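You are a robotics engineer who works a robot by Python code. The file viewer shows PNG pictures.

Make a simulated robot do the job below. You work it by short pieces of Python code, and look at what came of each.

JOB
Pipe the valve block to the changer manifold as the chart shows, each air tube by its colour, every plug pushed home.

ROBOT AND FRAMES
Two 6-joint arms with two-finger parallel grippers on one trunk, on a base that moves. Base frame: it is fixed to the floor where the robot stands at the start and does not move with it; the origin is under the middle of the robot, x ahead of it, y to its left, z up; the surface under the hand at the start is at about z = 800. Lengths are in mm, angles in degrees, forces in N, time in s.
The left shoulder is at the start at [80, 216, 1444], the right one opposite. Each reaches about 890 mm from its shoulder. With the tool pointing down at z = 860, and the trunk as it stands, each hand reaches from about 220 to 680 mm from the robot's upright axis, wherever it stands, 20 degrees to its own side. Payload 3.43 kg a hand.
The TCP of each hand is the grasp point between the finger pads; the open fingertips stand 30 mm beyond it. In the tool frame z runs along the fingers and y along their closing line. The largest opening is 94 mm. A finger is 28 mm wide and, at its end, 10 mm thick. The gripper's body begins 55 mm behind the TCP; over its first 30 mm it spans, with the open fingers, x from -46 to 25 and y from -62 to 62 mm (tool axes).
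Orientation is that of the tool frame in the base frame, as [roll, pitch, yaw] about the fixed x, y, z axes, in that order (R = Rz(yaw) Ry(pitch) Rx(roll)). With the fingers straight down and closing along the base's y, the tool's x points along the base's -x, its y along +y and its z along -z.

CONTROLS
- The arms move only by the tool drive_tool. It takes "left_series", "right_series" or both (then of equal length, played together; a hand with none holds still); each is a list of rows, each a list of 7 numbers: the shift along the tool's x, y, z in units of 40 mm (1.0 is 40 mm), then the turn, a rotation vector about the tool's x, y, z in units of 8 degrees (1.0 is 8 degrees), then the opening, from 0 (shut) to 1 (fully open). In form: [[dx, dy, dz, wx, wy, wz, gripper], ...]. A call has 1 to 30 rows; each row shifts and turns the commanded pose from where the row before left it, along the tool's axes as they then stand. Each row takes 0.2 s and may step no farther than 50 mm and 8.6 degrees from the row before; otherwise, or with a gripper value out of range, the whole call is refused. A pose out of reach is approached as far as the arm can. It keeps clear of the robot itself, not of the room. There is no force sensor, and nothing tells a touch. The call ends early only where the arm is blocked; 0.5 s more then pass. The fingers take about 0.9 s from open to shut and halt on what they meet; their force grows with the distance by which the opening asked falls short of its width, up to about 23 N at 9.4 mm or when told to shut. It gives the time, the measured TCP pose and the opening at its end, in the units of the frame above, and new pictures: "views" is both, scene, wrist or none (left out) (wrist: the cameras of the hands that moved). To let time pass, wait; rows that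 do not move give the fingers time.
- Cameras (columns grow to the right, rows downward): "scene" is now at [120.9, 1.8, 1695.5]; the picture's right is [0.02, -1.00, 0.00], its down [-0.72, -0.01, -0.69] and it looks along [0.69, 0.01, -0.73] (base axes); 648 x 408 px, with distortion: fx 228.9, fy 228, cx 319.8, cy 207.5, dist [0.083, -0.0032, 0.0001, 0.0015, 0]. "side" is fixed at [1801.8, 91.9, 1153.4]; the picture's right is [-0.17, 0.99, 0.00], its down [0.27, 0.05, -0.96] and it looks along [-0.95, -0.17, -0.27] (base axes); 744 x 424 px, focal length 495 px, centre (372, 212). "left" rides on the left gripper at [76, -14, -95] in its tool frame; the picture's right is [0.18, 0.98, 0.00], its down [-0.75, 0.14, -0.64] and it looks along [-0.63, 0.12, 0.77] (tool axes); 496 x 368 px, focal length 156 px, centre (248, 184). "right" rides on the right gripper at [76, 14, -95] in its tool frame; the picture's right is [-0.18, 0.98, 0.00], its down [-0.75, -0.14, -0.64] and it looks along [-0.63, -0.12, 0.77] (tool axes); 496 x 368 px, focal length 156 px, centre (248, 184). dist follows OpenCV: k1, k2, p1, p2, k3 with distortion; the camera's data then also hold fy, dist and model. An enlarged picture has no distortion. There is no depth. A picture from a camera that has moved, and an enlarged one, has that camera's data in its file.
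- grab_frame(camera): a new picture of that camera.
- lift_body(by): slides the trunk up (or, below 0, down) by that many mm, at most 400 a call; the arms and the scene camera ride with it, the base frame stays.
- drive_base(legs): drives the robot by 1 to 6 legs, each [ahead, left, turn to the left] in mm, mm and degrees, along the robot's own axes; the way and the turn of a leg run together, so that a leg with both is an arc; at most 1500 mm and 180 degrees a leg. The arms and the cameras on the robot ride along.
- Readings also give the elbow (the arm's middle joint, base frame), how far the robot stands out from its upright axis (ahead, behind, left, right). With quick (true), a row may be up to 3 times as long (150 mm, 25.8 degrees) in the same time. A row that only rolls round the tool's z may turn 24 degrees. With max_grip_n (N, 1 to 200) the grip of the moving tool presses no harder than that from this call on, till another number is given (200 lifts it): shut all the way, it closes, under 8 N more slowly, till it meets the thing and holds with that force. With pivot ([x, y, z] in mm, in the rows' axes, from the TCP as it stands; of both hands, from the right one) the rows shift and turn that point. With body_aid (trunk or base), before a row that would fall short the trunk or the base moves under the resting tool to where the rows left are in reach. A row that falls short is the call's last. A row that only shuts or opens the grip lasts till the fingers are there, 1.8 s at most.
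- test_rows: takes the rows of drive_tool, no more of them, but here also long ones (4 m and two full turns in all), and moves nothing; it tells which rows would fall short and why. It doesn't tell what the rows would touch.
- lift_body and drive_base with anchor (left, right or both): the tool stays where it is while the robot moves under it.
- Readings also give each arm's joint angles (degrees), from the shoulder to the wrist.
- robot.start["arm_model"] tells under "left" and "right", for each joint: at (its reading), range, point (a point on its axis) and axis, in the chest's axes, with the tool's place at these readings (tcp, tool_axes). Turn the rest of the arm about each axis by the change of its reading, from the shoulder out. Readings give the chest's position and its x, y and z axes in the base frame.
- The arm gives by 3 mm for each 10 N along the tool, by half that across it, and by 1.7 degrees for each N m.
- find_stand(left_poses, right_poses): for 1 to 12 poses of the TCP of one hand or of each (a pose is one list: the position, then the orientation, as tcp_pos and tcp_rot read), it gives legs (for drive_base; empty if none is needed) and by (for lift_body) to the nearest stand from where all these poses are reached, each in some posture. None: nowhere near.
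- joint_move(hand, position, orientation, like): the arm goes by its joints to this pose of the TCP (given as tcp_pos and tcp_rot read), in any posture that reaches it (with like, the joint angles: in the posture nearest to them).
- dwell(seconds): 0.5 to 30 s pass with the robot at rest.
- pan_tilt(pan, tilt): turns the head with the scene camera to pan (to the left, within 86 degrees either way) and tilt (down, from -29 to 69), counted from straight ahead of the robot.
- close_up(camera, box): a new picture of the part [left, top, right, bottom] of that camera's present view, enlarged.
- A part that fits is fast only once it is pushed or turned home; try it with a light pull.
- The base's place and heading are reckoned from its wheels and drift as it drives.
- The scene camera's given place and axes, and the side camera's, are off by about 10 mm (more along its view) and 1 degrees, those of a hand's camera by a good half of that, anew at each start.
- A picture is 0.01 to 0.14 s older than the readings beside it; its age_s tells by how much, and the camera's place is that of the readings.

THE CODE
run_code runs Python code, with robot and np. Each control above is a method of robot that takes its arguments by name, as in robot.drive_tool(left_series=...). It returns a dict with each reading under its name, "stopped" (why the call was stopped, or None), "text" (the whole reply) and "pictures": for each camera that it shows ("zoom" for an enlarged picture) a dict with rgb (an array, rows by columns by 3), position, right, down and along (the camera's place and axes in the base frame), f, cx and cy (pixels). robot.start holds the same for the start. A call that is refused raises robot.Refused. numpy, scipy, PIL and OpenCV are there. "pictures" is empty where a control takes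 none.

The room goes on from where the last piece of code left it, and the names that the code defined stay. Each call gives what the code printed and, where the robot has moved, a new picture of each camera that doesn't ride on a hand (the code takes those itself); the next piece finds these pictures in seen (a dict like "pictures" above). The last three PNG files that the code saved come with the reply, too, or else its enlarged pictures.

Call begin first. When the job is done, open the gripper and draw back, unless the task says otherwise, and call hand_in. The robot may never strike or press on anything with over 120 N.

Request:
begin()

```text
The code runs in /workdir/runs/start0.
clock: 0.0
left_tcp_pos: [571.9, 232.4, 990.6]
left_tcp_rot: [-180.0, 0.1, 180.0]
left_finger_gap: 93.9
left_joint angles: [2.0, 23.8, 0.0, 85.4, 0.0, -109.2, -2.0]
left_elbow: [257.3, 221.3, 1124.0]
right_tcp_pos: [470.6, -204.7, 967.6]
right_tcp_rot: [-180.0, -0.1, 180.0]
right_finger_gap: 94.0
right_joint angles: [-1.4, 7.2, 0.0, 104.6, 0.0, -111.7, 1.4]
right_elbow: [161.1, -212.9, 1089.6]
trunk travel left (down, up): [-775.0, 65.0]
robot x, y, heading: [4.0, -2.3, -0.0]
stands out: [618.0, 332.0, 305.0, 304.0]
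chest position: [-0.3, 0.0, 1443.0]
chest axes: [[1.0, 0.0, -0.0002], [0.0, 1.0, 0.0], [0.0002, 0.0, 1.0]]
head pan, tilt: [1.1, 46.5]
at 0 s; pictures: scene, side
```

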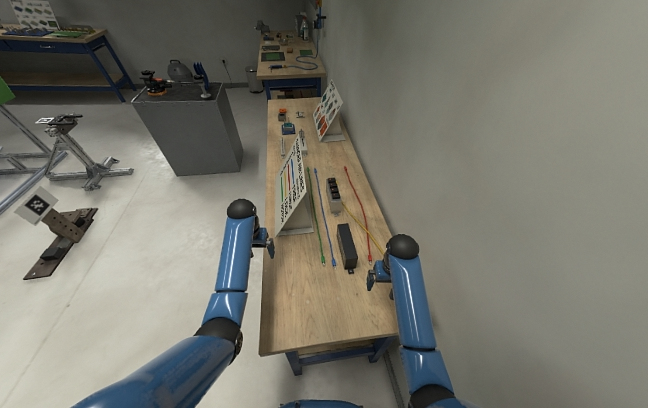

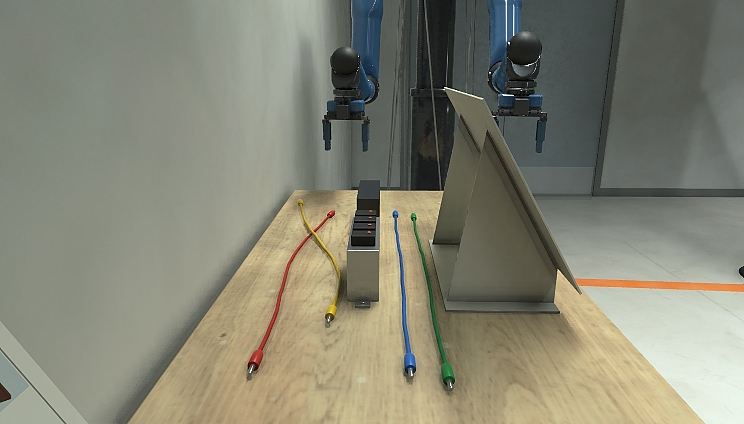

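```python
import json
print({k:(v if k!='pictures' else list(v.keys())) for k,v in robot.start.items() if k not in ('text',)})
r=robot.close_up(camera="scene", box=[260,125,410,290])
print(r['text'])
r2=robot.close_up(camera="side", box=[230,160,480,410])
```

```text
{'stopped': None, 'clock': 0.0, 'left_tcp_pos': [571.9, 232.4, 990.6], 'left_tcp_rot': [-180.0, 0.1, 180.0], 'left_finger_gap': 93.9, 'left_joint angles': [2.0, 23.8, 0.0, 85.4, 0.0, -109.2, -2.0], 'left_elbow': [257.3, 221.3, 1124.0], 'right_tcp_pos': [470.6, -204.7, 967.6], 'right_tcp_rot': [-180.0, -0.1, 180.0], 'right_finger_gap': 94.0, 'right_joint angles': [-1.4, 7.2, 0.0, 104.6, 0.0, -111.7, 1.4], 'right_elbow': [161.1, -212.9, 1089.6], 'trunk travel left (down, up)': [-775.0, 65.0], 'robot x, y, heading': [4.0, -2.3, -0.0], 'stands out': [618.0, 332.0, 305.0, 304.0], 'chest position': [-0.3, 0.0, 1443.0], 'chest axes': [[1.0, 0.0, -0.0002], [0.0, 1.0, 0.0], [0.0002, 0.0, 1.0]], 'head pan, tilt': [1.1, 46.5], 'pictures': ['scene', 'right', 'left', 'side'], 'arm_model': {'left': {'at': [1.96, 23.83, 0.0, 85.4, 0.0, -109.22, -1.96], 'range': [[-107.0, 107.0], [-66.0, 124.0], [0.0, 0.0], [2.0, 147.0], [-164.0, 164.0], [-115.0, 115.0], [-172.0, 172.0]], 'point': [[79.6, 215.6, 102.1], [79.7, 215.6, 0.2], [123.6, 217.1, -99.2], [259.9, 221.8, -316.3], [368.0, 225.5, -317.8], [571.7, 232.4, -246.6], [571.8, 232.4, -316.6]], 'axis': [[-0.0002, 0.0, 1.0], [0.0342, -0.9994, 0.0], [0.0, 0.0, 0.0], [0.0342, -0.9994, 0.0], [-0.9436, -0.0322, -0.3296], [0.0342, -0.9994, 0.0], [-0.0003, -0.0001, 1.0]], 'slides': [False, False, False, False, False, False, False], 'tcp': [571.8, 232.4, -451.6], 'tool_axes': [[-1.0, 0.0, -0.0003], [0.0, 1.0, 0.0001], [0.0003, 0.0001, -1.0]]}, 'right': {'at': [-1.41, 7.15, 0.0, 104.56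, -0.03, -111.7, 1.36], 'range': [[-107.0, 107.0], [-66.0, 124.0], [0.0, 0.0], [2.0, 147.0], [-164.0, 164.0], [-115.0, 115.0], [-172.0, 172.0]], 'point': [[79.6, -215.6, 102.1], [79.7, -215.6, 0.2], [93.2, -215.3, -107.7], [161.6, -213.6, -354.8], [269.7, -210.9, -351.5], [470.2, -206.0, -271.6], [470.2, -206.0, -341.6]], 'axis': [[0.0002, 0.0, -1.0], [0.0247, -0.9997, 0.0], [0.0, 0.0, 0.0], [0.0247, -0.9997, 0.0], [0.9287, 0.0229, 0.3702], [0.0245, -0.9997, 0.0004], [0.0006, -0.0004, -1.0]], 'slides': [False, False, False, False, False, False, False], 'tcp': [470.3, -206.1, -476.6], 'tool_axes': [[-1.0, -0.0007, -0.0006], [-0.0007, 1.0, -0.0004], [0.0006, -0.0004, -1.0]]}}}
2.51 times; it has an f, cx and cy of its own
at 0 s; pictures: 002_zoom.png, 003_zoom.png
```

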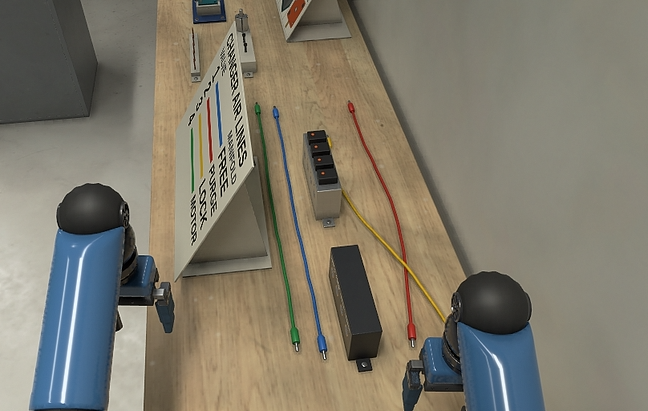

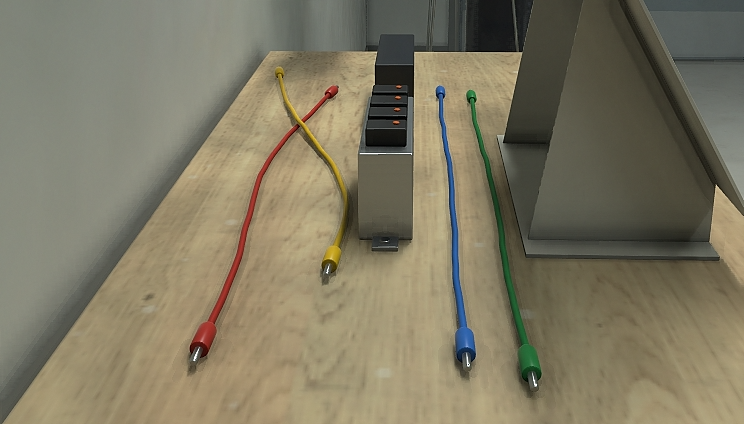

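```python
from PIL import Image
def save(p,name,scale=1):
    im=Image.fromarray(p['rgb'] if isinstance(p,dict) else p)
    if scale!=1: im=im.resize((int(im.width*scale),int(im.height*scale)),Image.LANCZOS)
    im.save(name)
a=robot.close_up(camera="scene", box=[320,215,390,285])['pictures']['zoom']
l=robot.grab_frame(camera="left")['pictures']['left']
r=robot.grab_frame(camera="right")['pictures']['right']
save(a,'a.png');save(l,'l.png',2);save(r,'r.png',2)
print({k:v for k,v in r.items() if k!='rgb'})
print({k:v for k,v in a.items() if k!='rgb'})
```

```text
{'position': array([ 395.1, -191. , 1061.8]), 'right': array([ 1.848e-01,  9.827e-01, -7.000e-04]), 'down': array([ 0.7529, -0.141 ,  0.6427]), 'along': array([ 0.6316, -0.1194, -0.7661]), 'f': 156.5, 'cx': 248.0, 'cy': 184.0, 'age_s': 0.046}
{'position': array([ 120.9,    1.8, 1695.5]), 'right': array([ 0.0199, -0.9998,  0.    ]), 'down': array([-0.725 , -0.0145, -0.6886]), 'along': array([ 0.6885,  0.0137, -0.7251]), 'f': 1350.3, 'cx': 118.4, 'cy': -44.3, 'age_s': 0.04}
at 0 s; pictures: a.png, l.png, r.png
```

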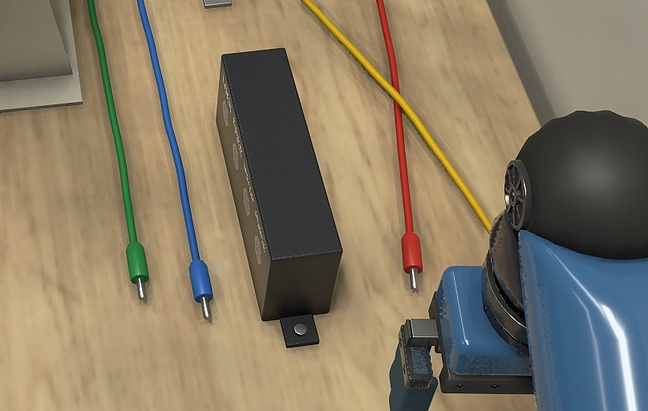

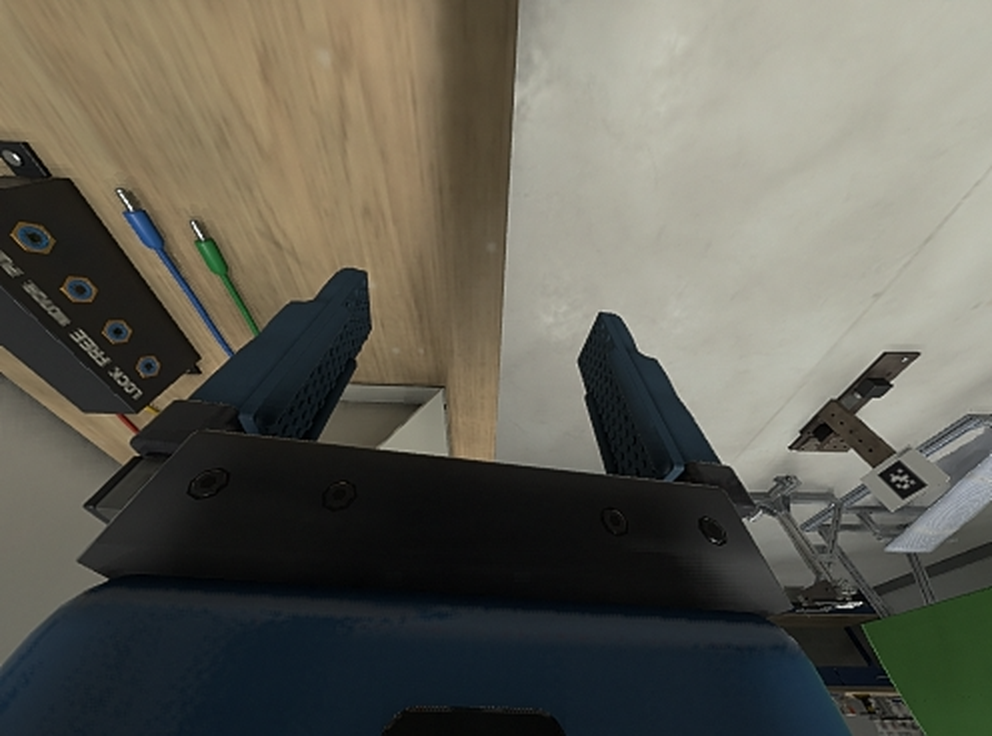

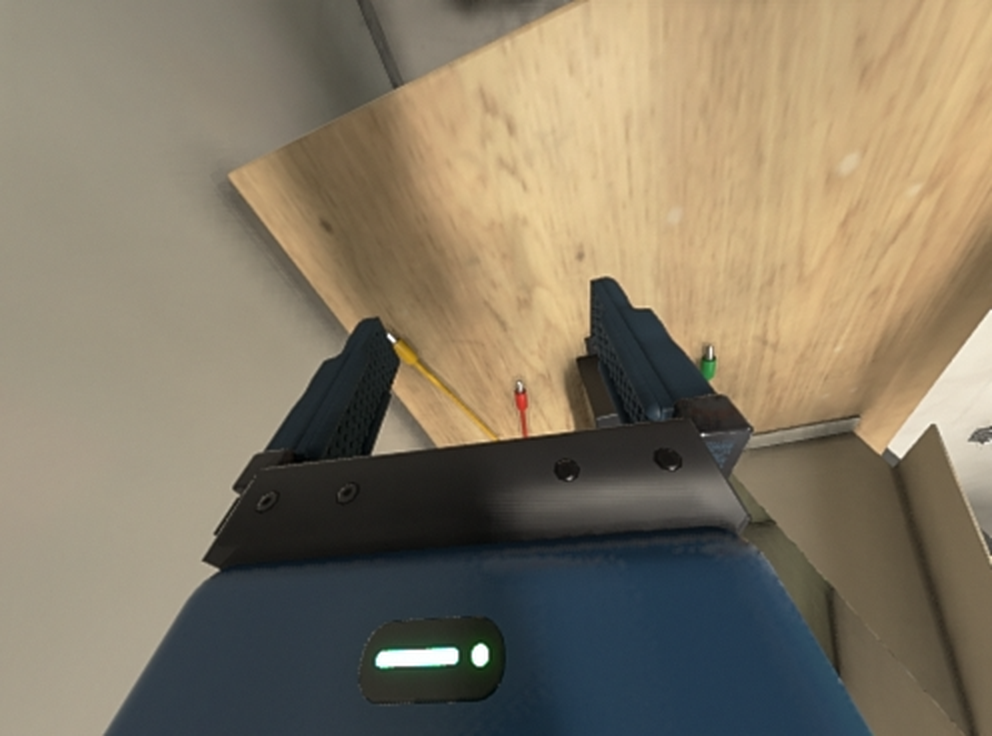

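```python
a=robot.close_up(camera="scene", box=[310,170,370,225])['pictures']['zoom']
b=robot.close_up(camera="scene", box=[265,130,325,240])['pictures']['zoom']
c=robot.close_up(camera="side", box=[320,170,420,320])['pictures']['zoom']
save(a,'a.png',1.5);save(b,'b.png',2);save(c,'c.png',2)
```

```text
at 0 s; pictures: a.png, b.png, c.png
```

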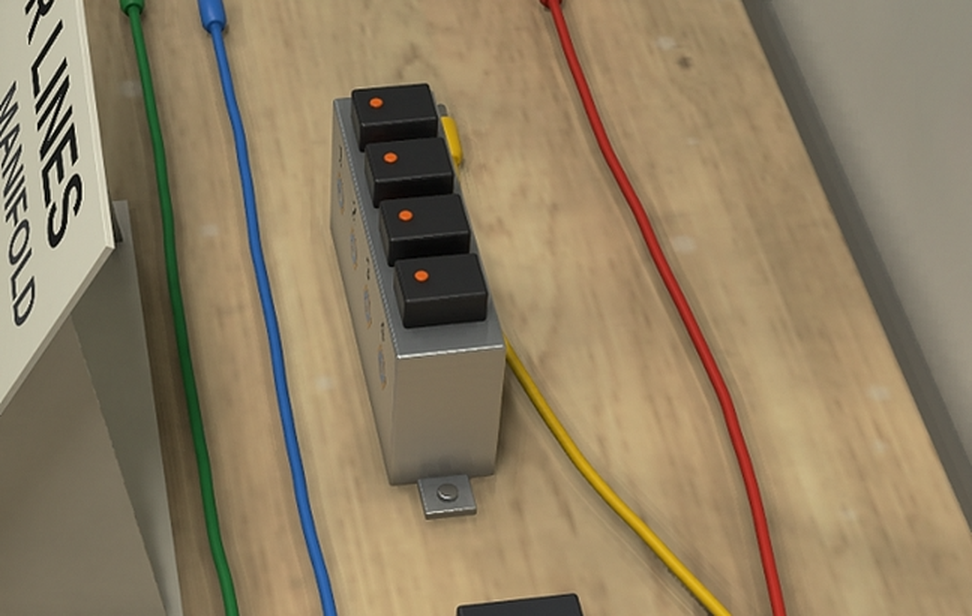

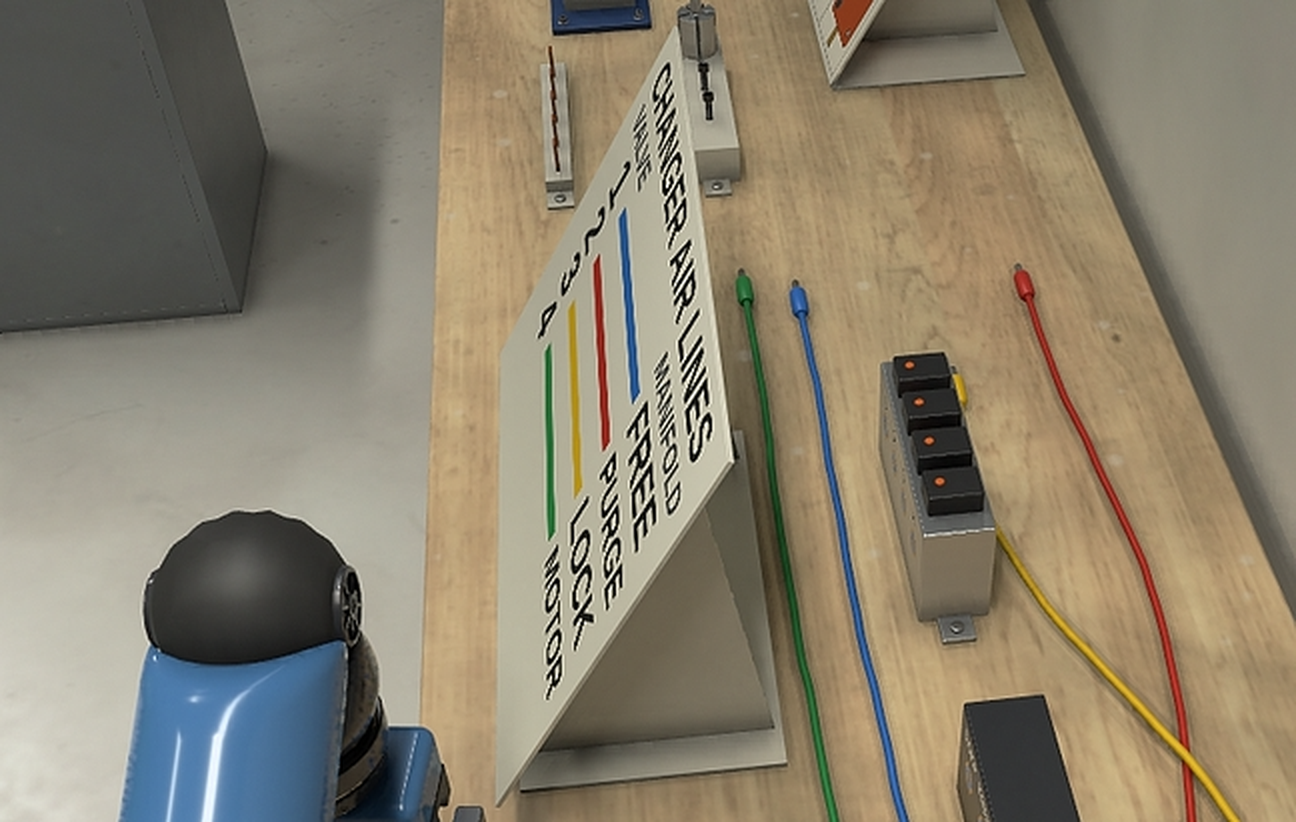

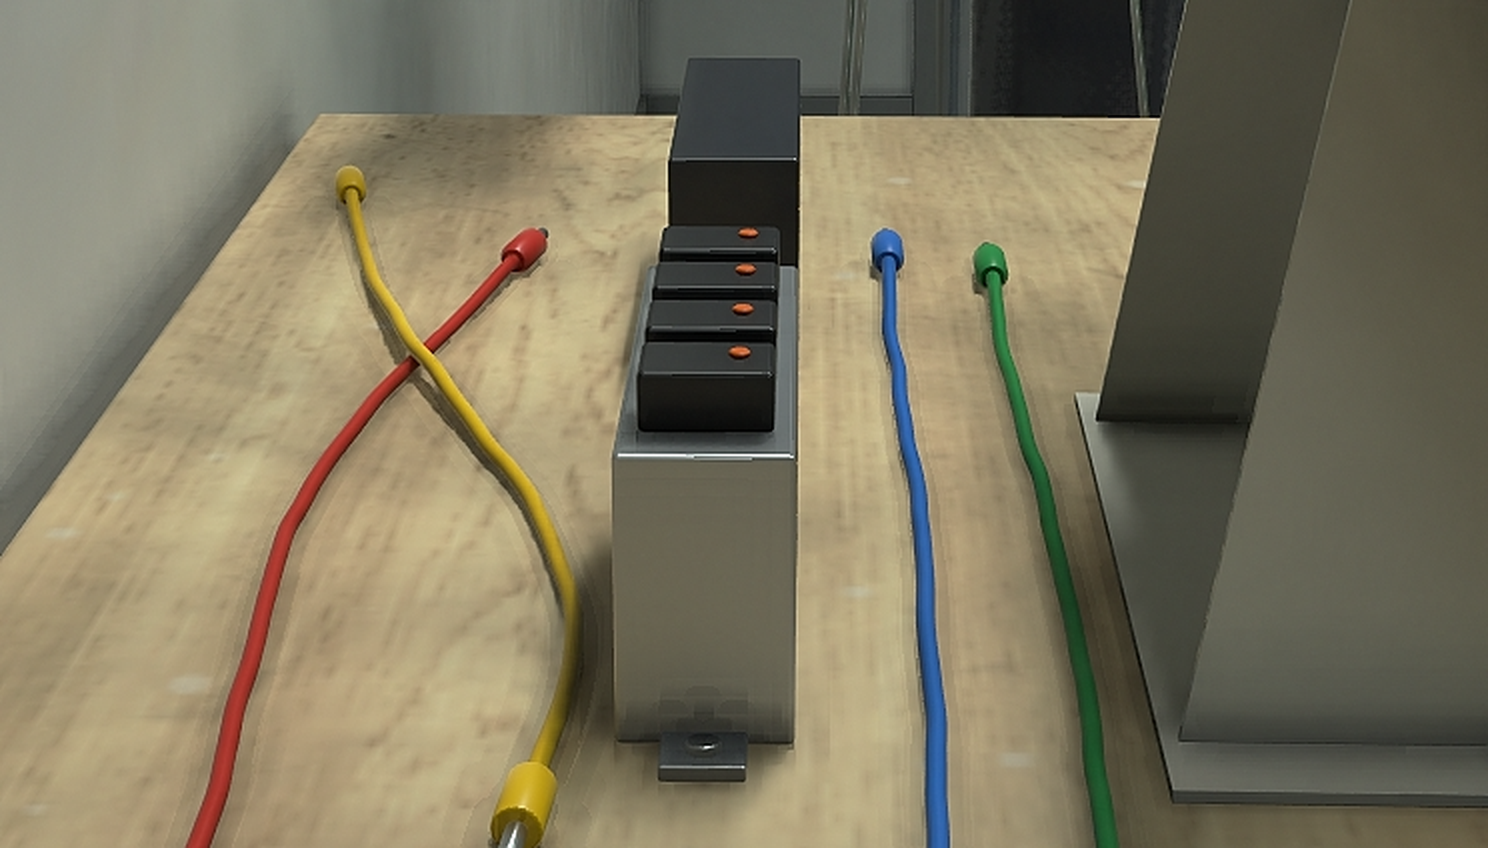

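```python
from scipy.spatial.transform import Rotation as Rot
def ray(p,u,v):
    d=p['along']+p['right']*(u-p['cx'])/p['f']+p['down']*(v-p['cy'])/p.get('fy',p['f'])
    return np.array(p['position'],float), d/np.linalg.norm(d)
def onz(p,u,v,z):
    o,d=ray(p,u,v); return o+d*(z-o[2])/d[2]
def ony(p,u,v,y):
    o,d=ray(p,u,v); return o+d*(y-o[1])/d[1]
def tri(rays):
    A=np.zeros((3,3));b=np.zeros(3)
    for o,d in rays:
        M=np.eye(3)-np.outer(d,d);A+=M;b+=M@o
    x=np.linalg.solve(A,b)
    return x,[round(float(np.linalg.norm(np.cross(x-o,d))),2) for o,d in rays]
def proj(p,X):
    d=np.array(X,float)-p['position']
    z=d@p['along']
    return np.array([p['cx']+p['f']*(d@p['right'])/z,p['cy']+p['f']*(d@p['down'])/z])
np.set_printoptions(precision=1,suppress=True)
S=robot.close_up(camera="scene", box=[260,125,410,290])['pictures']['zoom']
D=robot.close_up(camera="side", box=[230,160,480,410])['pictures']['zoom']
pts={'red far':((351,107),(204,338)),'blue far':((276,114),(465,342)),'green far':((257,109),(529,360)),
'red near':((411,331),(332,91)),'blue near':((321,343),(440,92)),'green near':((295,335),(471,96))}
for k,(s,d) in pts.items():
    print(k,tri([ray(S,*s),ray(D,*d)]),onz(S,*s,807),onz(D,*d,807))
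for k,s in {'chart base near back':(271,267),'chart base near front':(183,276),'man lug':(364,365),'valve lug':(328,222),'man bot L':(349,360),'man bot R':(377,357),'valve bot L':(316,219),'valve bot R':(339,217)}.items(): print(k,onz(S,*s,800))
for k,d in {'chart base far back':(526,257),'chart base far front':(719,260),'chart near back':(497,136),'valve far bot R':(412,238),'valve far bot L':(359,238),'yellow far':(331,258),'yellow near':(279,73),'table corner':(269,52)}.items(): print(k,onz(D,*d,800))
```

```text
red far (array([1301.7, -137.5,  816.6]), [1.6, 1.6]) [1313.6 -137.5  807. ] [1286.8 -146.   807. ]
blue far (array([1270.9,   49.2,  814.8]), [3.24, 3.24]) [1280.7   52.8  807. ] [1258.8   44.9  807. ]
green far (array([1287.6,   96.2,  816.5]), [4.47, 4.47]) [1300.4  101.8  807. ] [1273.7   91.8  807. ]
red near (array([ 657.7, -207.2,  816.6]), [2.88, 2.88]) [ 662.5 -206.5  807. ] [ 622.5 -219.3  807. ]
blue near (array([631.1, -50.5, 815.7]), [4.06, 4.06]) [635.5 -47.  807. ] [599.9 -58.5 807. ]
green near (array([645.2,  -4.7, 816.2]), [3.22, 3.22]) [650.4  -1.6 807. ] [613.3 -10.7 807. ]
chart base near back [804.4  46.8 800. ]
chart base near front [779.3 215.5 800. ]
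man lug [ 598.9 -119.7  800. ]
valve lug [924.7 -67.9 800. ]
man bot L [607.7 -94.6 800. ]
man bot R [ 614.4 -143.1  800. ]
valve bot L [932.6 -42.9 800. ]
valve bot R [939.3 -91.5 800. ]
chart base far back [1101.5   84.7  800. ]
chart base far front [1077.5  255.9  800. ]
chart near back [768.   37.4 800. ]
valve far bot R [1080.9  -23.3  800. ]
valve far bot L [1089.6  -72.9  800. ]
yellow far [1133.9  -88.9  800. ]
yellow near [ 507.9 -339.5  800. ]
table corner [ 365.  -404.7  800. ]
at 0 s; pictures: 010_zoom.png, 011_zoom.png
```

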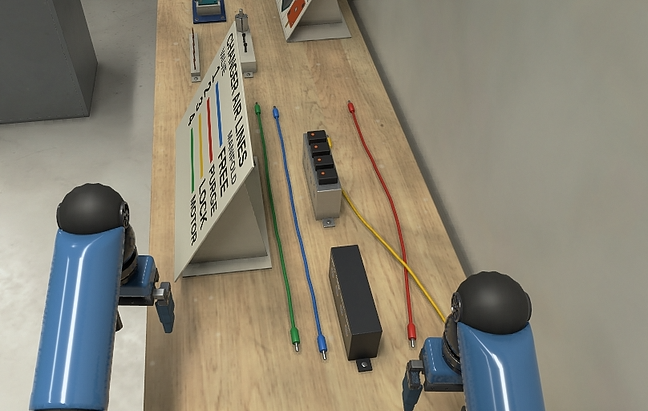

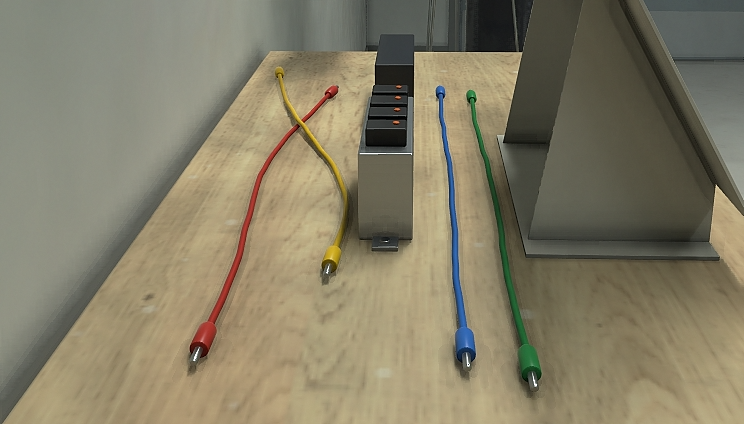

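```python
D2=robot.close_up(camera="side", box=[400,70,620,330])['pictures']['zoom']
S2=robot.close_up(camera="scene", box=[255,125,345,245])['pictures']['zoom']
S3=robot.close_up(camera="scene", box=[240,290,440,408])['pictures']['zoom']
save(D2,'a.png',2);save(S2,'b.png',2);save(S3,'c.png',2)
```

```text
at 0 s; pictures: a.png, b.png, c.png
```

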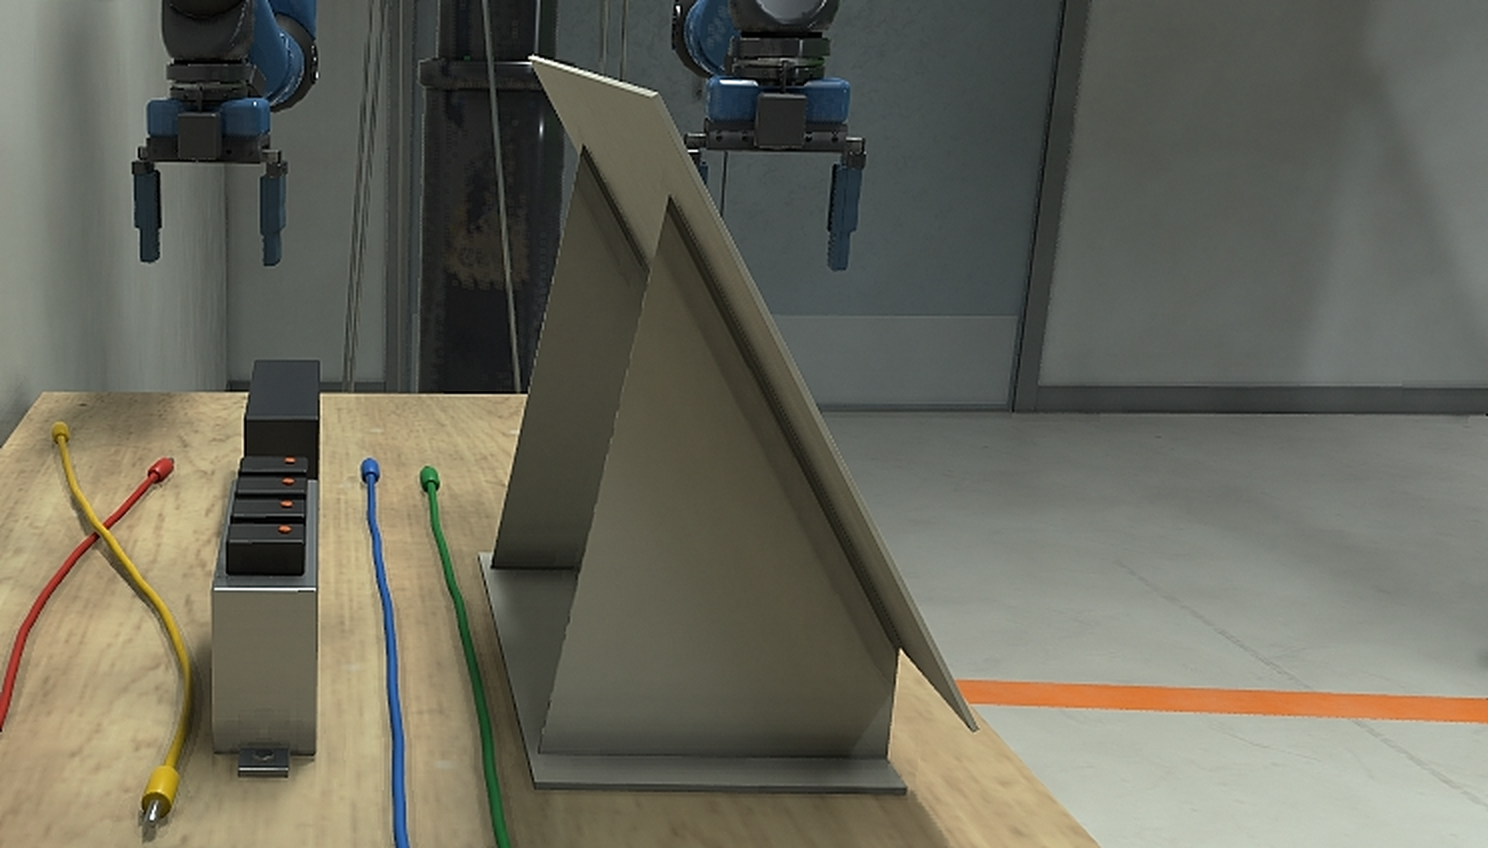

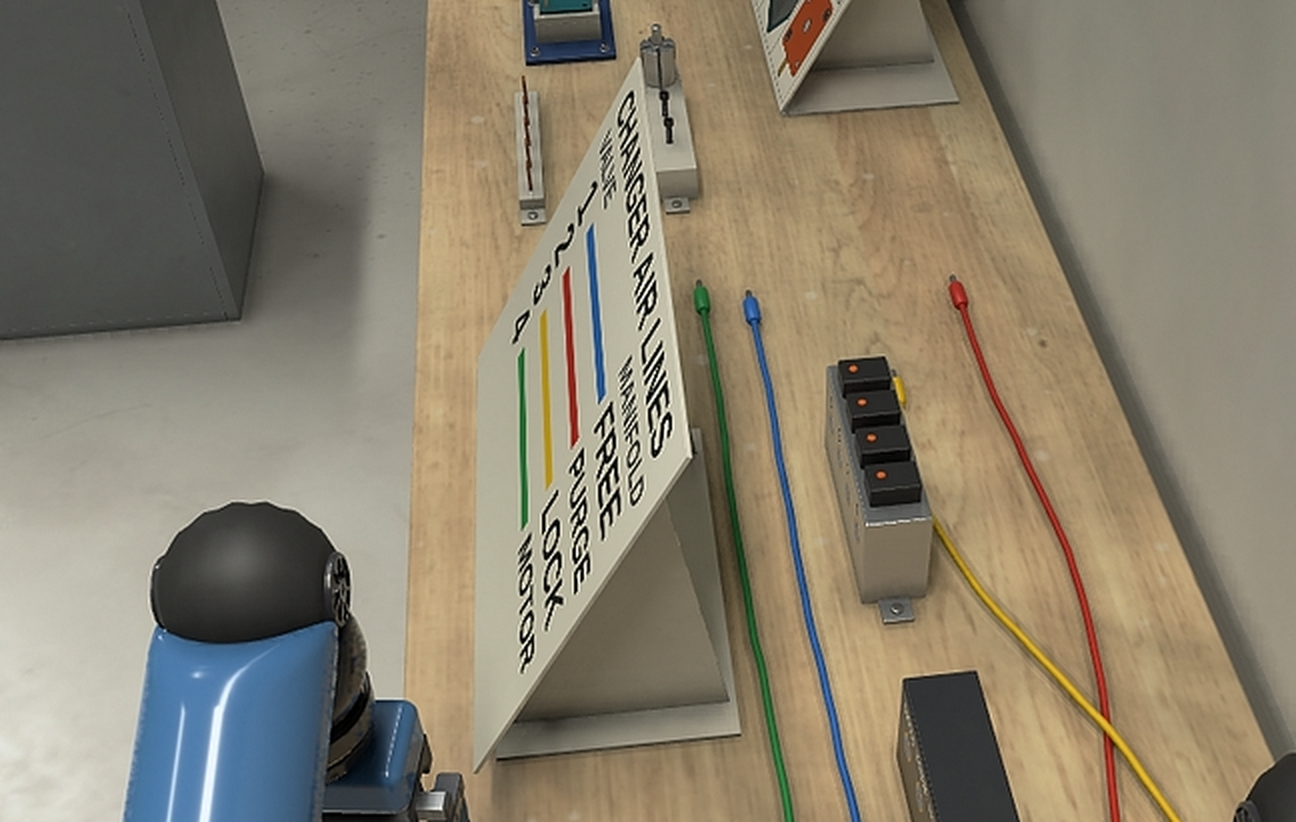

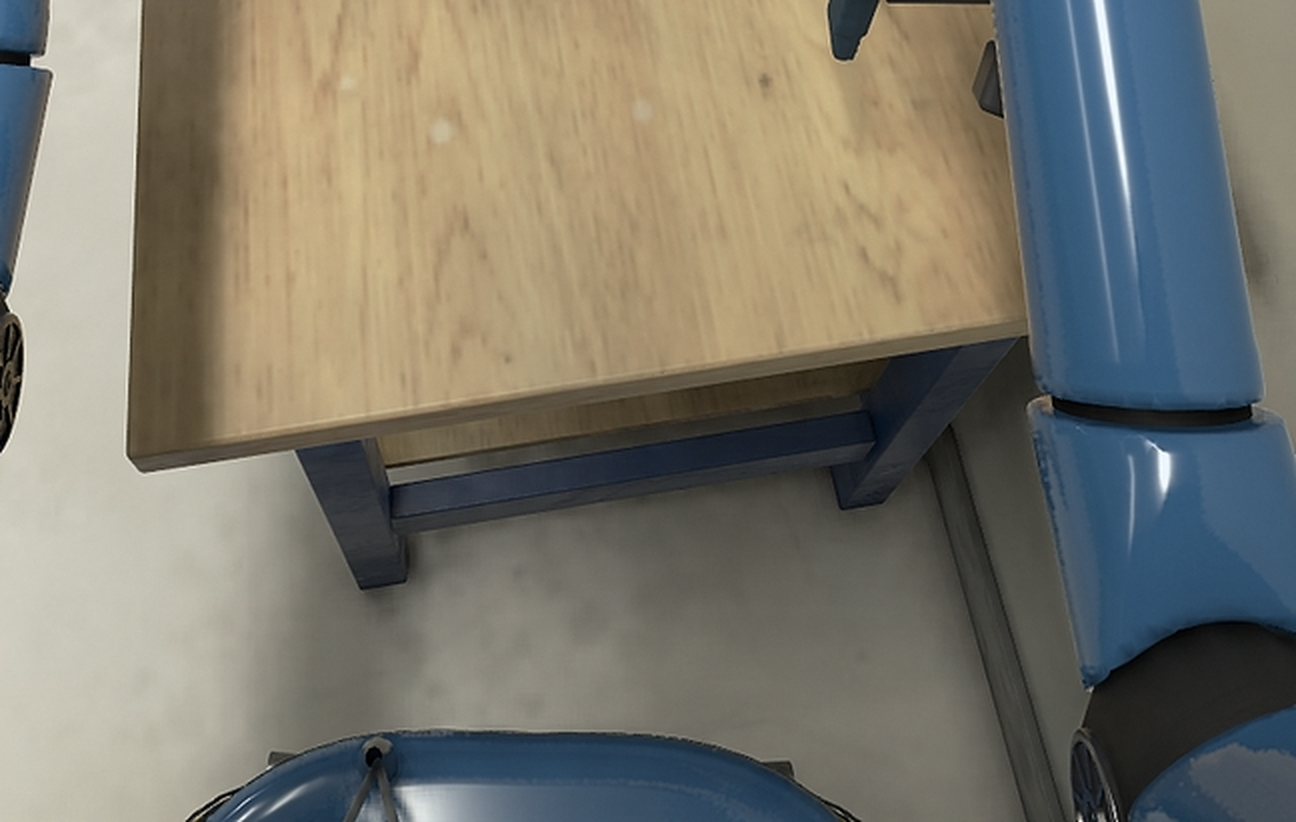

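```python
th=np.radians(8.7)
def uv(p): return np.array([p[0]*np.cos(th)+p[1]*np.sin(th),-p[0]*np.sin(th)+p[1]*np.cos(th),p[2]])
for k,(s,d) in {'top near':((690,456),(530,57)),'top far':((641,58),(655,92)),'bot far':((479,356),(978,728)),'base near back':((740,733),(479,553)),'base far back':((699,428),(534,785)),'man top far L':((903,679),(318,420)),'man top far R':((976,671),(245,420)),'valve top far L':((827,367),(316,590))}.items():
    x,e=tri([ray(S2,s[0]/2,s[1]/2),ray(D2,d[0]/2,d[1]/2)]);print(k,x,uv(x),e)
for k,(s,z) in {'tbl corner':((128,457),808),'tbl edge':((1025,320),808),'tbl left edge':((141,0),808),'leg L':((360,590),0),'leg R':((882,505),0),'base front':((500,732),300),'wall':((990,600),0)}.items():
    x=onz(S3,s[0]/2,s[1]/2,z);print(k,x,uv(x))
x=onz(S2,427/2,0,808);print(x,uv(x))
x=onz(S2,965/2,0,808);print(x,uv(x))
```

```text
top near [ 741.    60.8 1124.3] [ 741.7  -52.  1124.3] [2.97, 2.97]
top far [1162.   121.6 1123.9] [1167.   -55.6 1123.9] [3.05, 3.05]
bot far [1140.2  271.   864.5] [1168.1   95.4  864.5] [3.85, 3.85]
base near back [795.3  42.  810.9] [792.5 -78.8 810.9] [3.17, 3.17]
base far back [1117.6   88.4  809.8] [1118.1  -81.7  809.8] [3.94, 3.94]
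man top far L [780.9 -67.4 891.7] [ 761.7 -184.8  891.7] [3.02, 3.02]
man top far R [ 789.  -115.5  891.5] [ 762.4 -233.5  891.5] [2.52, 2.52]
valve top far L [1101.2  -17.1  891.9] [1085.9 -183.5  891.9] [2.98, 2.98]
tbl corner [299.8 204.3 808. ] [327.3 156.6 808. ]
tbl edge [ 372.5 -261.9  808. ] [ 328.6 -315.2  808. ]
tbl left edge [542.9 244.5 808. ] [573.6 159.6 808. ]
leg L [361.6 154.9   0. ] [380.9  98.5   0. ]
leg R [ 437.7 -333.2    0. ] [ 382.3 -395.6    0. ]
base front [237.3  19.7 300. ] [237.5 -16.4 300. ]
wall [ 365.6 -421.3    0. ] [ 297.6 -471.7    0. ]
[1870.2  456.   808. ] [1917.6  167.9  808. ]
[1882.8 -178.2  808. ] [1834.2 -460.9  808. ]
at 0 s; pictures: none, as the robot has not moved
```

```python
a=robot.pan_tilt(pan=0,tilt=69)['pictures']['scene']
b=robot.pan_tilt(pan=-86,tilt=69)['pictures']['scene']
c=robot.pan_tilt(pan=86,tilt=69)['pictures']['scene']
save(a,'a.png',2);save(b,'b.png',2);save(c,'c.png',2)
PA,PB,PC=a,b,c
print({k:v for k,v in a.items() if k!='rgb'})
r=robot.pan_tilt(pan=0,tilt=50)
```

```text
{'position': array([  91.5,    0.1, 1665.5]), 'right': array([ 0., -1.,  0.]), 'down': array([-0.9, -0. , -0.4]), 'along': array([ 0.4,  0. , -0.9]), 'f': 228.9, 'cx': 319.8, 'cy': 207.5, 'fy': 228.0, 'dist': array([ 0.1, -0. ,  0. ,  0. ,  0. ]), 'model': 'radial', 'age_s': 0.029}
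at 8 s; pictures: scene, side, a.png, b.png, c.png
```

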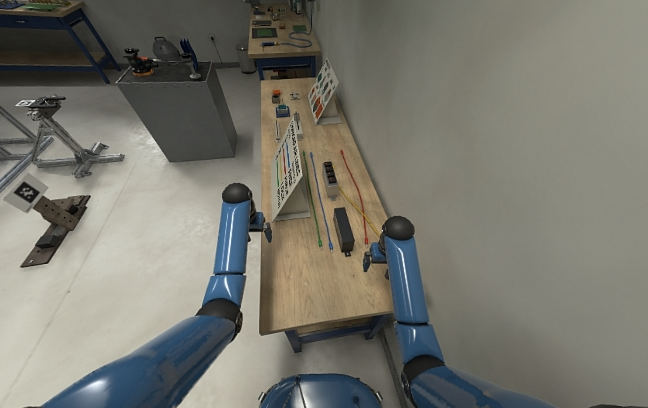

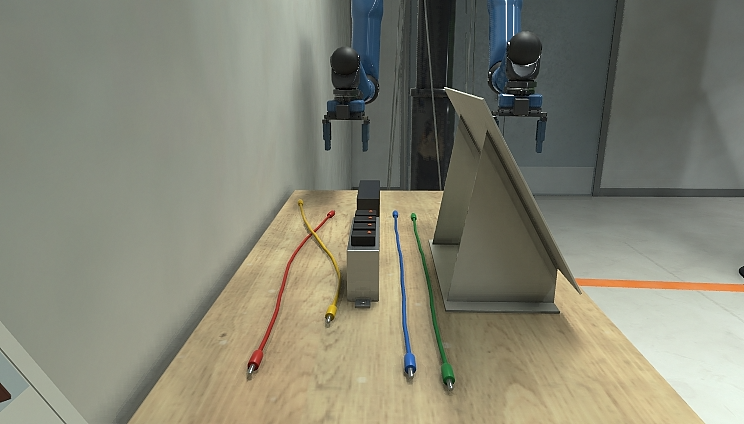

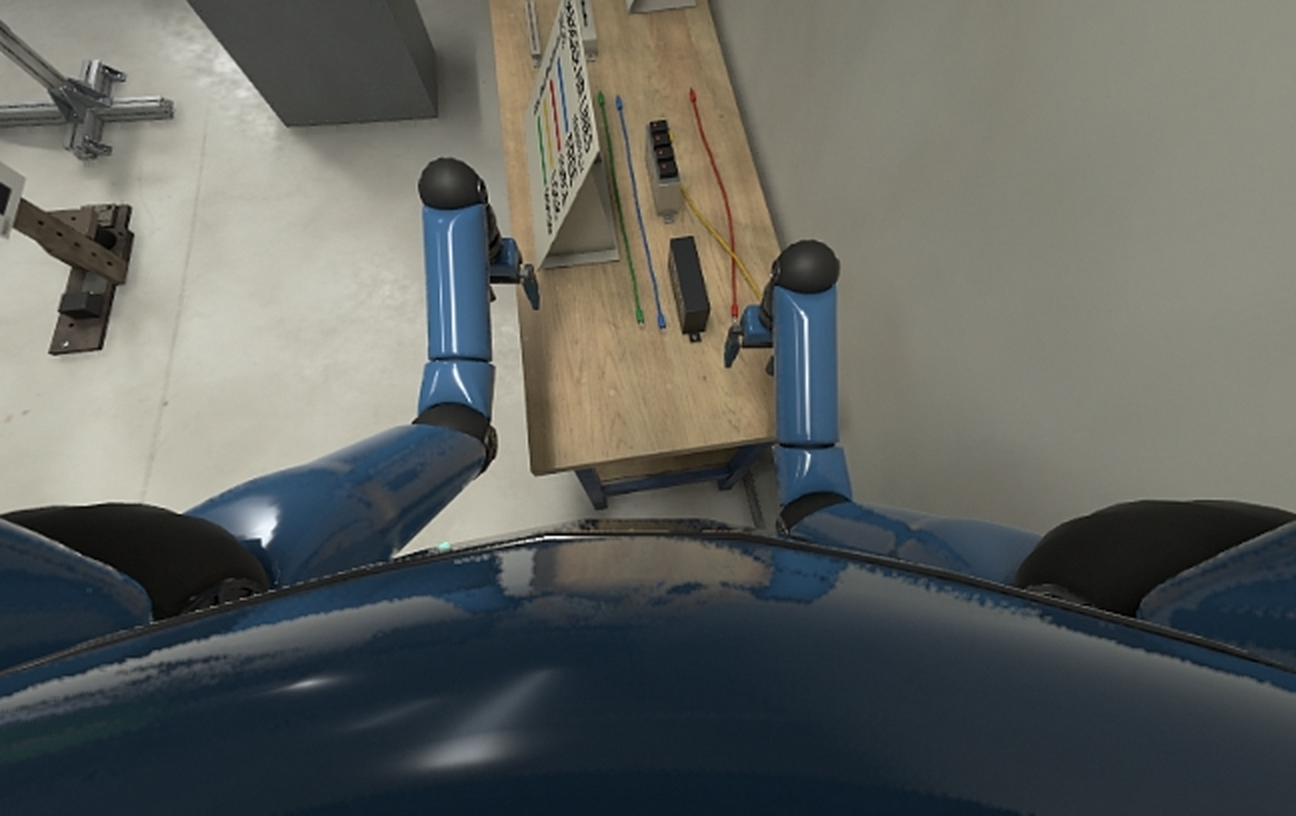

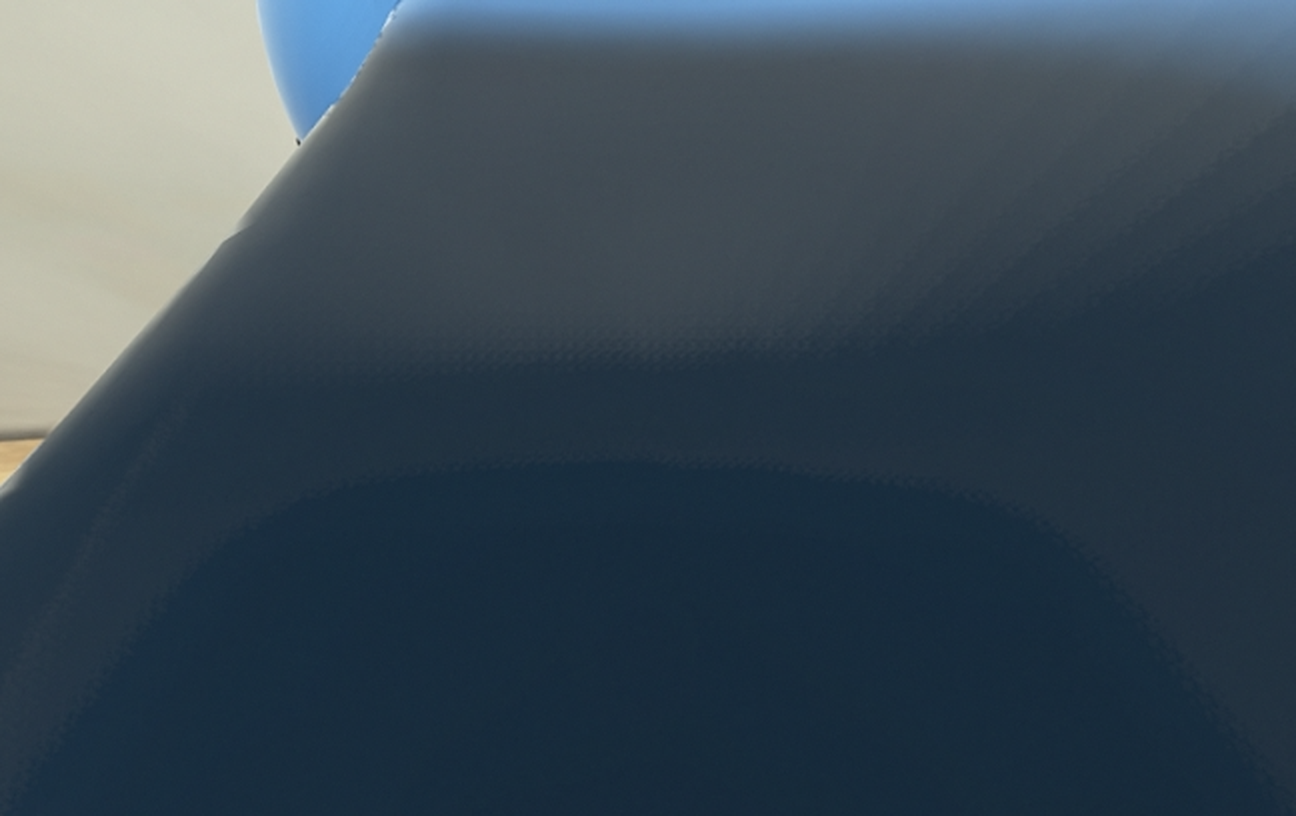

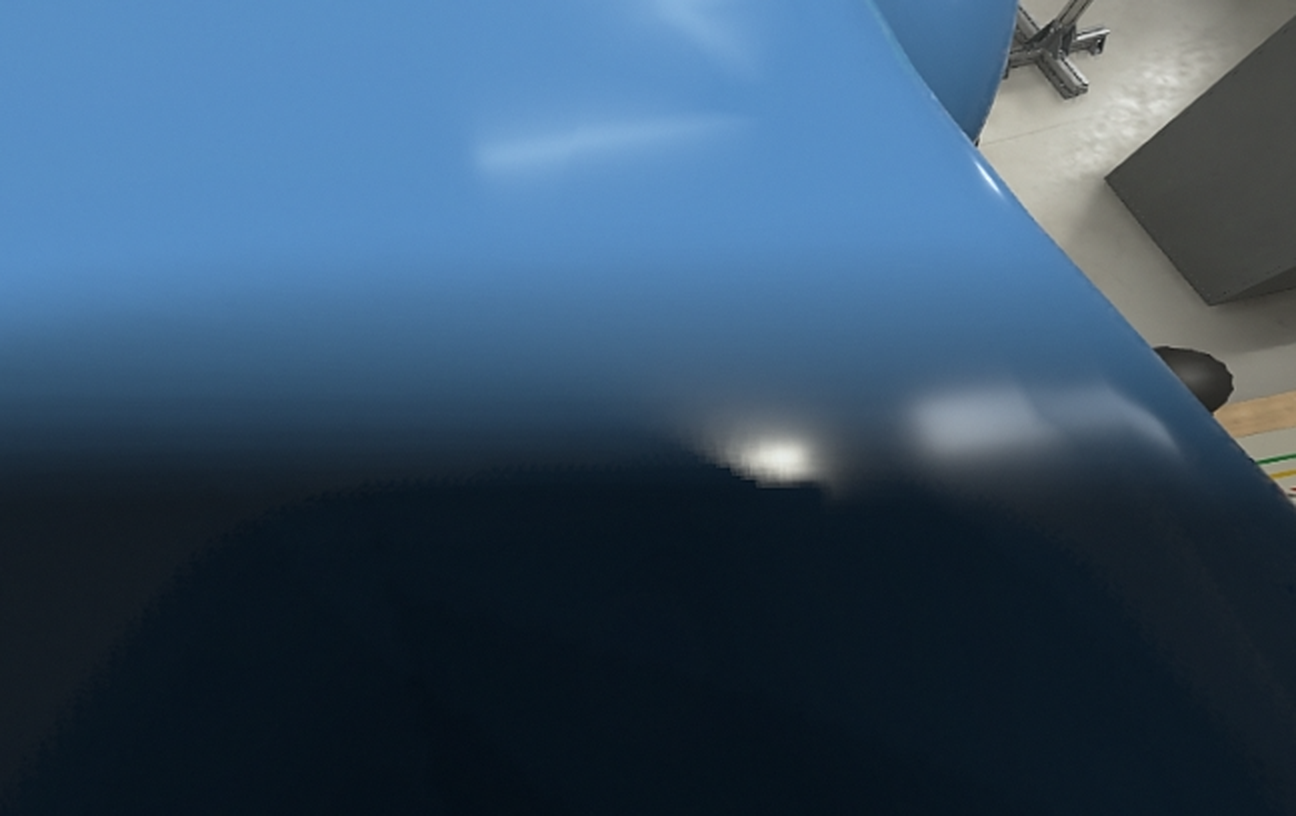

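```python
ST=dict(r)
def upd(r):
    global ST
    ST=dict(ST); ST.update({k:v for k,v in r.items() if k not in('pictures','text')}); return r
def meas(h):
    return np.array(ST[h+'_tcp_pos'],float),Rot.from_euler('xyz',ST[h+'_tcp_rot'],degrees=True).as_matrix()
CMD={h:meas(h) for h in('left','right')}
GR={'left':1.0,'right':1.0}
def sync(h=None):
    for k in ([h] if h else ['left','right']): CMD[k]=meas(k)
def mkrows(p0,R0,p1,R1,g,mm=30,deg=7):
    rv=Rot.from_matrix(R0.T@R1).as_rotvec()
    n=int(max(1,np.ceil(np.linalg.norm(p1-p0)/mm-1e-6),np.ceil(np.degrees(np.linalg.norm(rv))/deg-1e-6)))
    rows=[];R=R0.copy()
    for i in range(n):
        d=R.T@(p1-p0)/n
        rows.append([float(x) for x in list(d/40)+list(np.degrees(rv)/n/8)+[g]])
        R=R@Rot.from_rotvec(rv/n).as_matrix()
    return rows
def play(h,rows,**kw):
    for i in range(0,len(rows),30):
        r=upd(robot.drive_tool(**{h+'_series':rows[i:i+30]},**kw))
        if r['stopped']:
            print('STOPPED',r['stopped']); sync(h); return False
    return True
def go(h,p=None,R=None,g=None,mm=30,deg=7,**kw):
    p0,R0=CMD[h]
    p=p0 if p is None else np.array(p,float); R=R0 if R is None else R
    if g is not None: GR[h]=g
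    ok=play(h,mkrows(p0,R0,p,R,GR[h],mm,deg),**kw)
    if ok: CMD[h]=(p.copy(),R.copy())
    pm,Rm=meas(h)
    e=np.linalg.norm(pm-p);a=np.degrees(np.linalg.norm(Rot.from_matrix(Rm.T@R).as_rotvec()))
    if e>3 or a>1.5: print('  pose error',pm-p,round(a,1))
    return ok
def Rz(a): return Rot.from_euler('z',a,degrees=True).as_matrix()
def Rx(a): return Rot.from_euler('x',a,degrees=True).as_matrix()
def Ry(a): return Rot.from_euler('y',a,degrees=True).as_matrix()
def down(yaw): return Rz(yaw)@Rx(180)
print(robot.pan_tilt(pan=0,tilt=50)['text'])
go('left',[430,300,1000],down(180))
go('left',R=down(100));go('left',R=down(30))
l=robot.grab_frame(camera='left')['pictures']['left'];save(l,'l.png',2.5);LB=l
print(ST)
```

```text
clock: 9.3
left_tcp_pos: [571.9, 232.4, 990.6]
left_tcp_rot: [-180.0, 0.1, 180.0]
left_finger_gap: 93.9
left_joint angles: [2.0, 23.8, 0.0, 85.4, 0.0, -109.2, -2.0]
left_elbow: [257.3, 221.3, 1124.0]
right_tcp_pos: [470.6, -204.7, 967.6]
right_tcp_rot: [-180.0, -0.1, 180.0]
right_finger_gap: 94.0
right_joint angles: [-1.4, 7.2, 0.0, 104.6, 0.0, -111.7, 1.4]
right_elbow: [161.1, -212.9, 1089.6]
trunk travel left (down, up): [-775.0, 65.0]
robot x, y, heading: [4.0, -2.3, -0.0]
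stands out: [618.0, 332.0, 305.0, 304.0]
chest position: [-0.3, 0.0, 1443.0]
chest axes: [[1.0, 0.0, -0.0002], [0.0, 1.0, 0.0], [0.0002, 0.0, 1.0]]
head pan, tilt: [0.0, 50.0]
  pose error [ 63.4 -29.9  -5. ] 0.2
  pose error [ 64.2 -29.1  -5.2] 0.3
  pose error [ 64.5 -29.9  -4.8] 0.3
{'stopped': None, 'text': 'clock: 8.3\nleft_tcp_pos: [571.9, 232.4, 990.6]\nleft_tcp_rot: [-180.0, 0.1, 180.0]\nleft_finger_gap: 93.9\nleft_joint angles: [2.0, 23.8, 0.0, 85.4, 0.0, -109.2, -2.0]\nleft_elbow: [257.3, 221.3, 1124.0]\nright_tcp_pos: [470.6, -204.7, 967.6]\nright_tcp_rot: [-180.0, -0.1, 180.0]\nright_finger_gap: 94.0\nright_joint angles: [-1.4, 7.2, 0.0, 104.6, 0.0, -111.7, 1.4]\nright_elbow: [161.1, -212.9, 1089.6]\ntrunk travel left (down, up): [-775.0, 65.0]\nrobot x, y, heading: [4.0, -2.3, -0.0]\nstands out: [618.0, 332.0, 305.0, 304.0]\nchest position: [-0.3, 0.0, 1443.0]\nchest axes: [[1.0, 0.0, -0.0002], [0.0, 1.0, 0.0], [0.0002, 0.0, 1.0]]\nhead pan, tilt: [0.0, 50.0]', 'clock': 15.5, 'left_tcp_pos': [494.5, 270.1, 995.2], 'left_tcp_rot': [179.9, -0.1, 29.7], 'left_finger_gap': 93.9, 'left_joint angles': [7.6, 12.5, 0.0, 102.9, 0.0, -115.2, -157.8], 'left_elbow': [193.2, 232.2, 1098.2], 'right_tcp_pos': [470.8, -204.7, 967.3], 'right_tcp_rot': [-180.0, -0.1, 180.0], 'right_finger_gap': 94.0, 'right_joint angles': [-1.4, 7.2, 0.0, 104.5, 0.0, -111.6, 1.4], 'right_elbow': [161.1, -212.9, 1089.6], 'trunk travel left (down, up)': [-775.0, 65.0], 'robot x, y, heading': [4.0, -2.3, -0.0], 'stands out': [580.0, 332.0, 347.0, 304.0], 'chest position': [-0.3, 0.0, 1443.0], 'chest axes': [[1.0, 0.0, -0.0002], [0.0, 1.0, 0.0], [0.0002, 0.0, 1.0]], 'head pan, tilt': [0.0, 50.0], 'pictures': {'scene': {'position': array([ 117.2,    0. , 1690.1]), 'right': array([ 0., -1.,  0.]),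 'down': array([-0.8, -0. , -0.6]), 'along': array([ 0.6,  0. , -0.8]), 'f': 228.9, 'cx': 319.8, 'cy': 207.5, 'fy': 228.0, 'dist': array([ 0.1, -0. ,  0. ,  0. ,  0. ]), 'model': 'radial', 'age_s': 0.036, 'rgb': array([[[ 73,  69,  63],
        [ 94,  92,  86],
        [ 97,  97,  91],
        ...,
        [146, 146, 134],
        [146, 146, 133],
        [147, 147, 134]],

       [[ 70,  68,  65],
        [ 56,  55,  49],
        [ 40,  37,  30],
        ...,
        [147, 147, 134],
        [147, 148, 135],
        [147, 148, 135]],

       [[ 36,  37,  35],
        [ 45,  43,  38],
        [ 56,  53,  43],
        ...,
        [148, 148, 135],
        [146, 146, 134],
        [147, 147, 134]],

       ...,

       [[195, 193, 177],
        [194, 193, 177],
        [196, 195, 178],
        ...,
        [122, 121, 113],
        [121, 120, 112],
        [120, 121, 112]],

       [[191, 189, 173],
        [191, 190, 174],
        [195, 194, 178],
        ...,
        [108, 108, 100],
        [113, 112, 104],
        [117, 118, 109]],

       [[190, 189, 172],
        [192, 191, 174],
        [196, 194, 178],
        ...,
        [ 66,  66,  58],
        [ 69,  69,  61],
        [ 73,  73,  64]]], shape=(408, 648, 3), dtype=uint8)}}, 'left hand out of reach, approached as far as the arm can': 'row 4 (row 4: joint 5 at its end (1 is at the shoulder); short by 18.0 mm and 0.0 degrees)', "left joints allow a turn about the tool's z of": [10.0, -330.0]}
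at 16 s; pictures: scene, side, l.png
```

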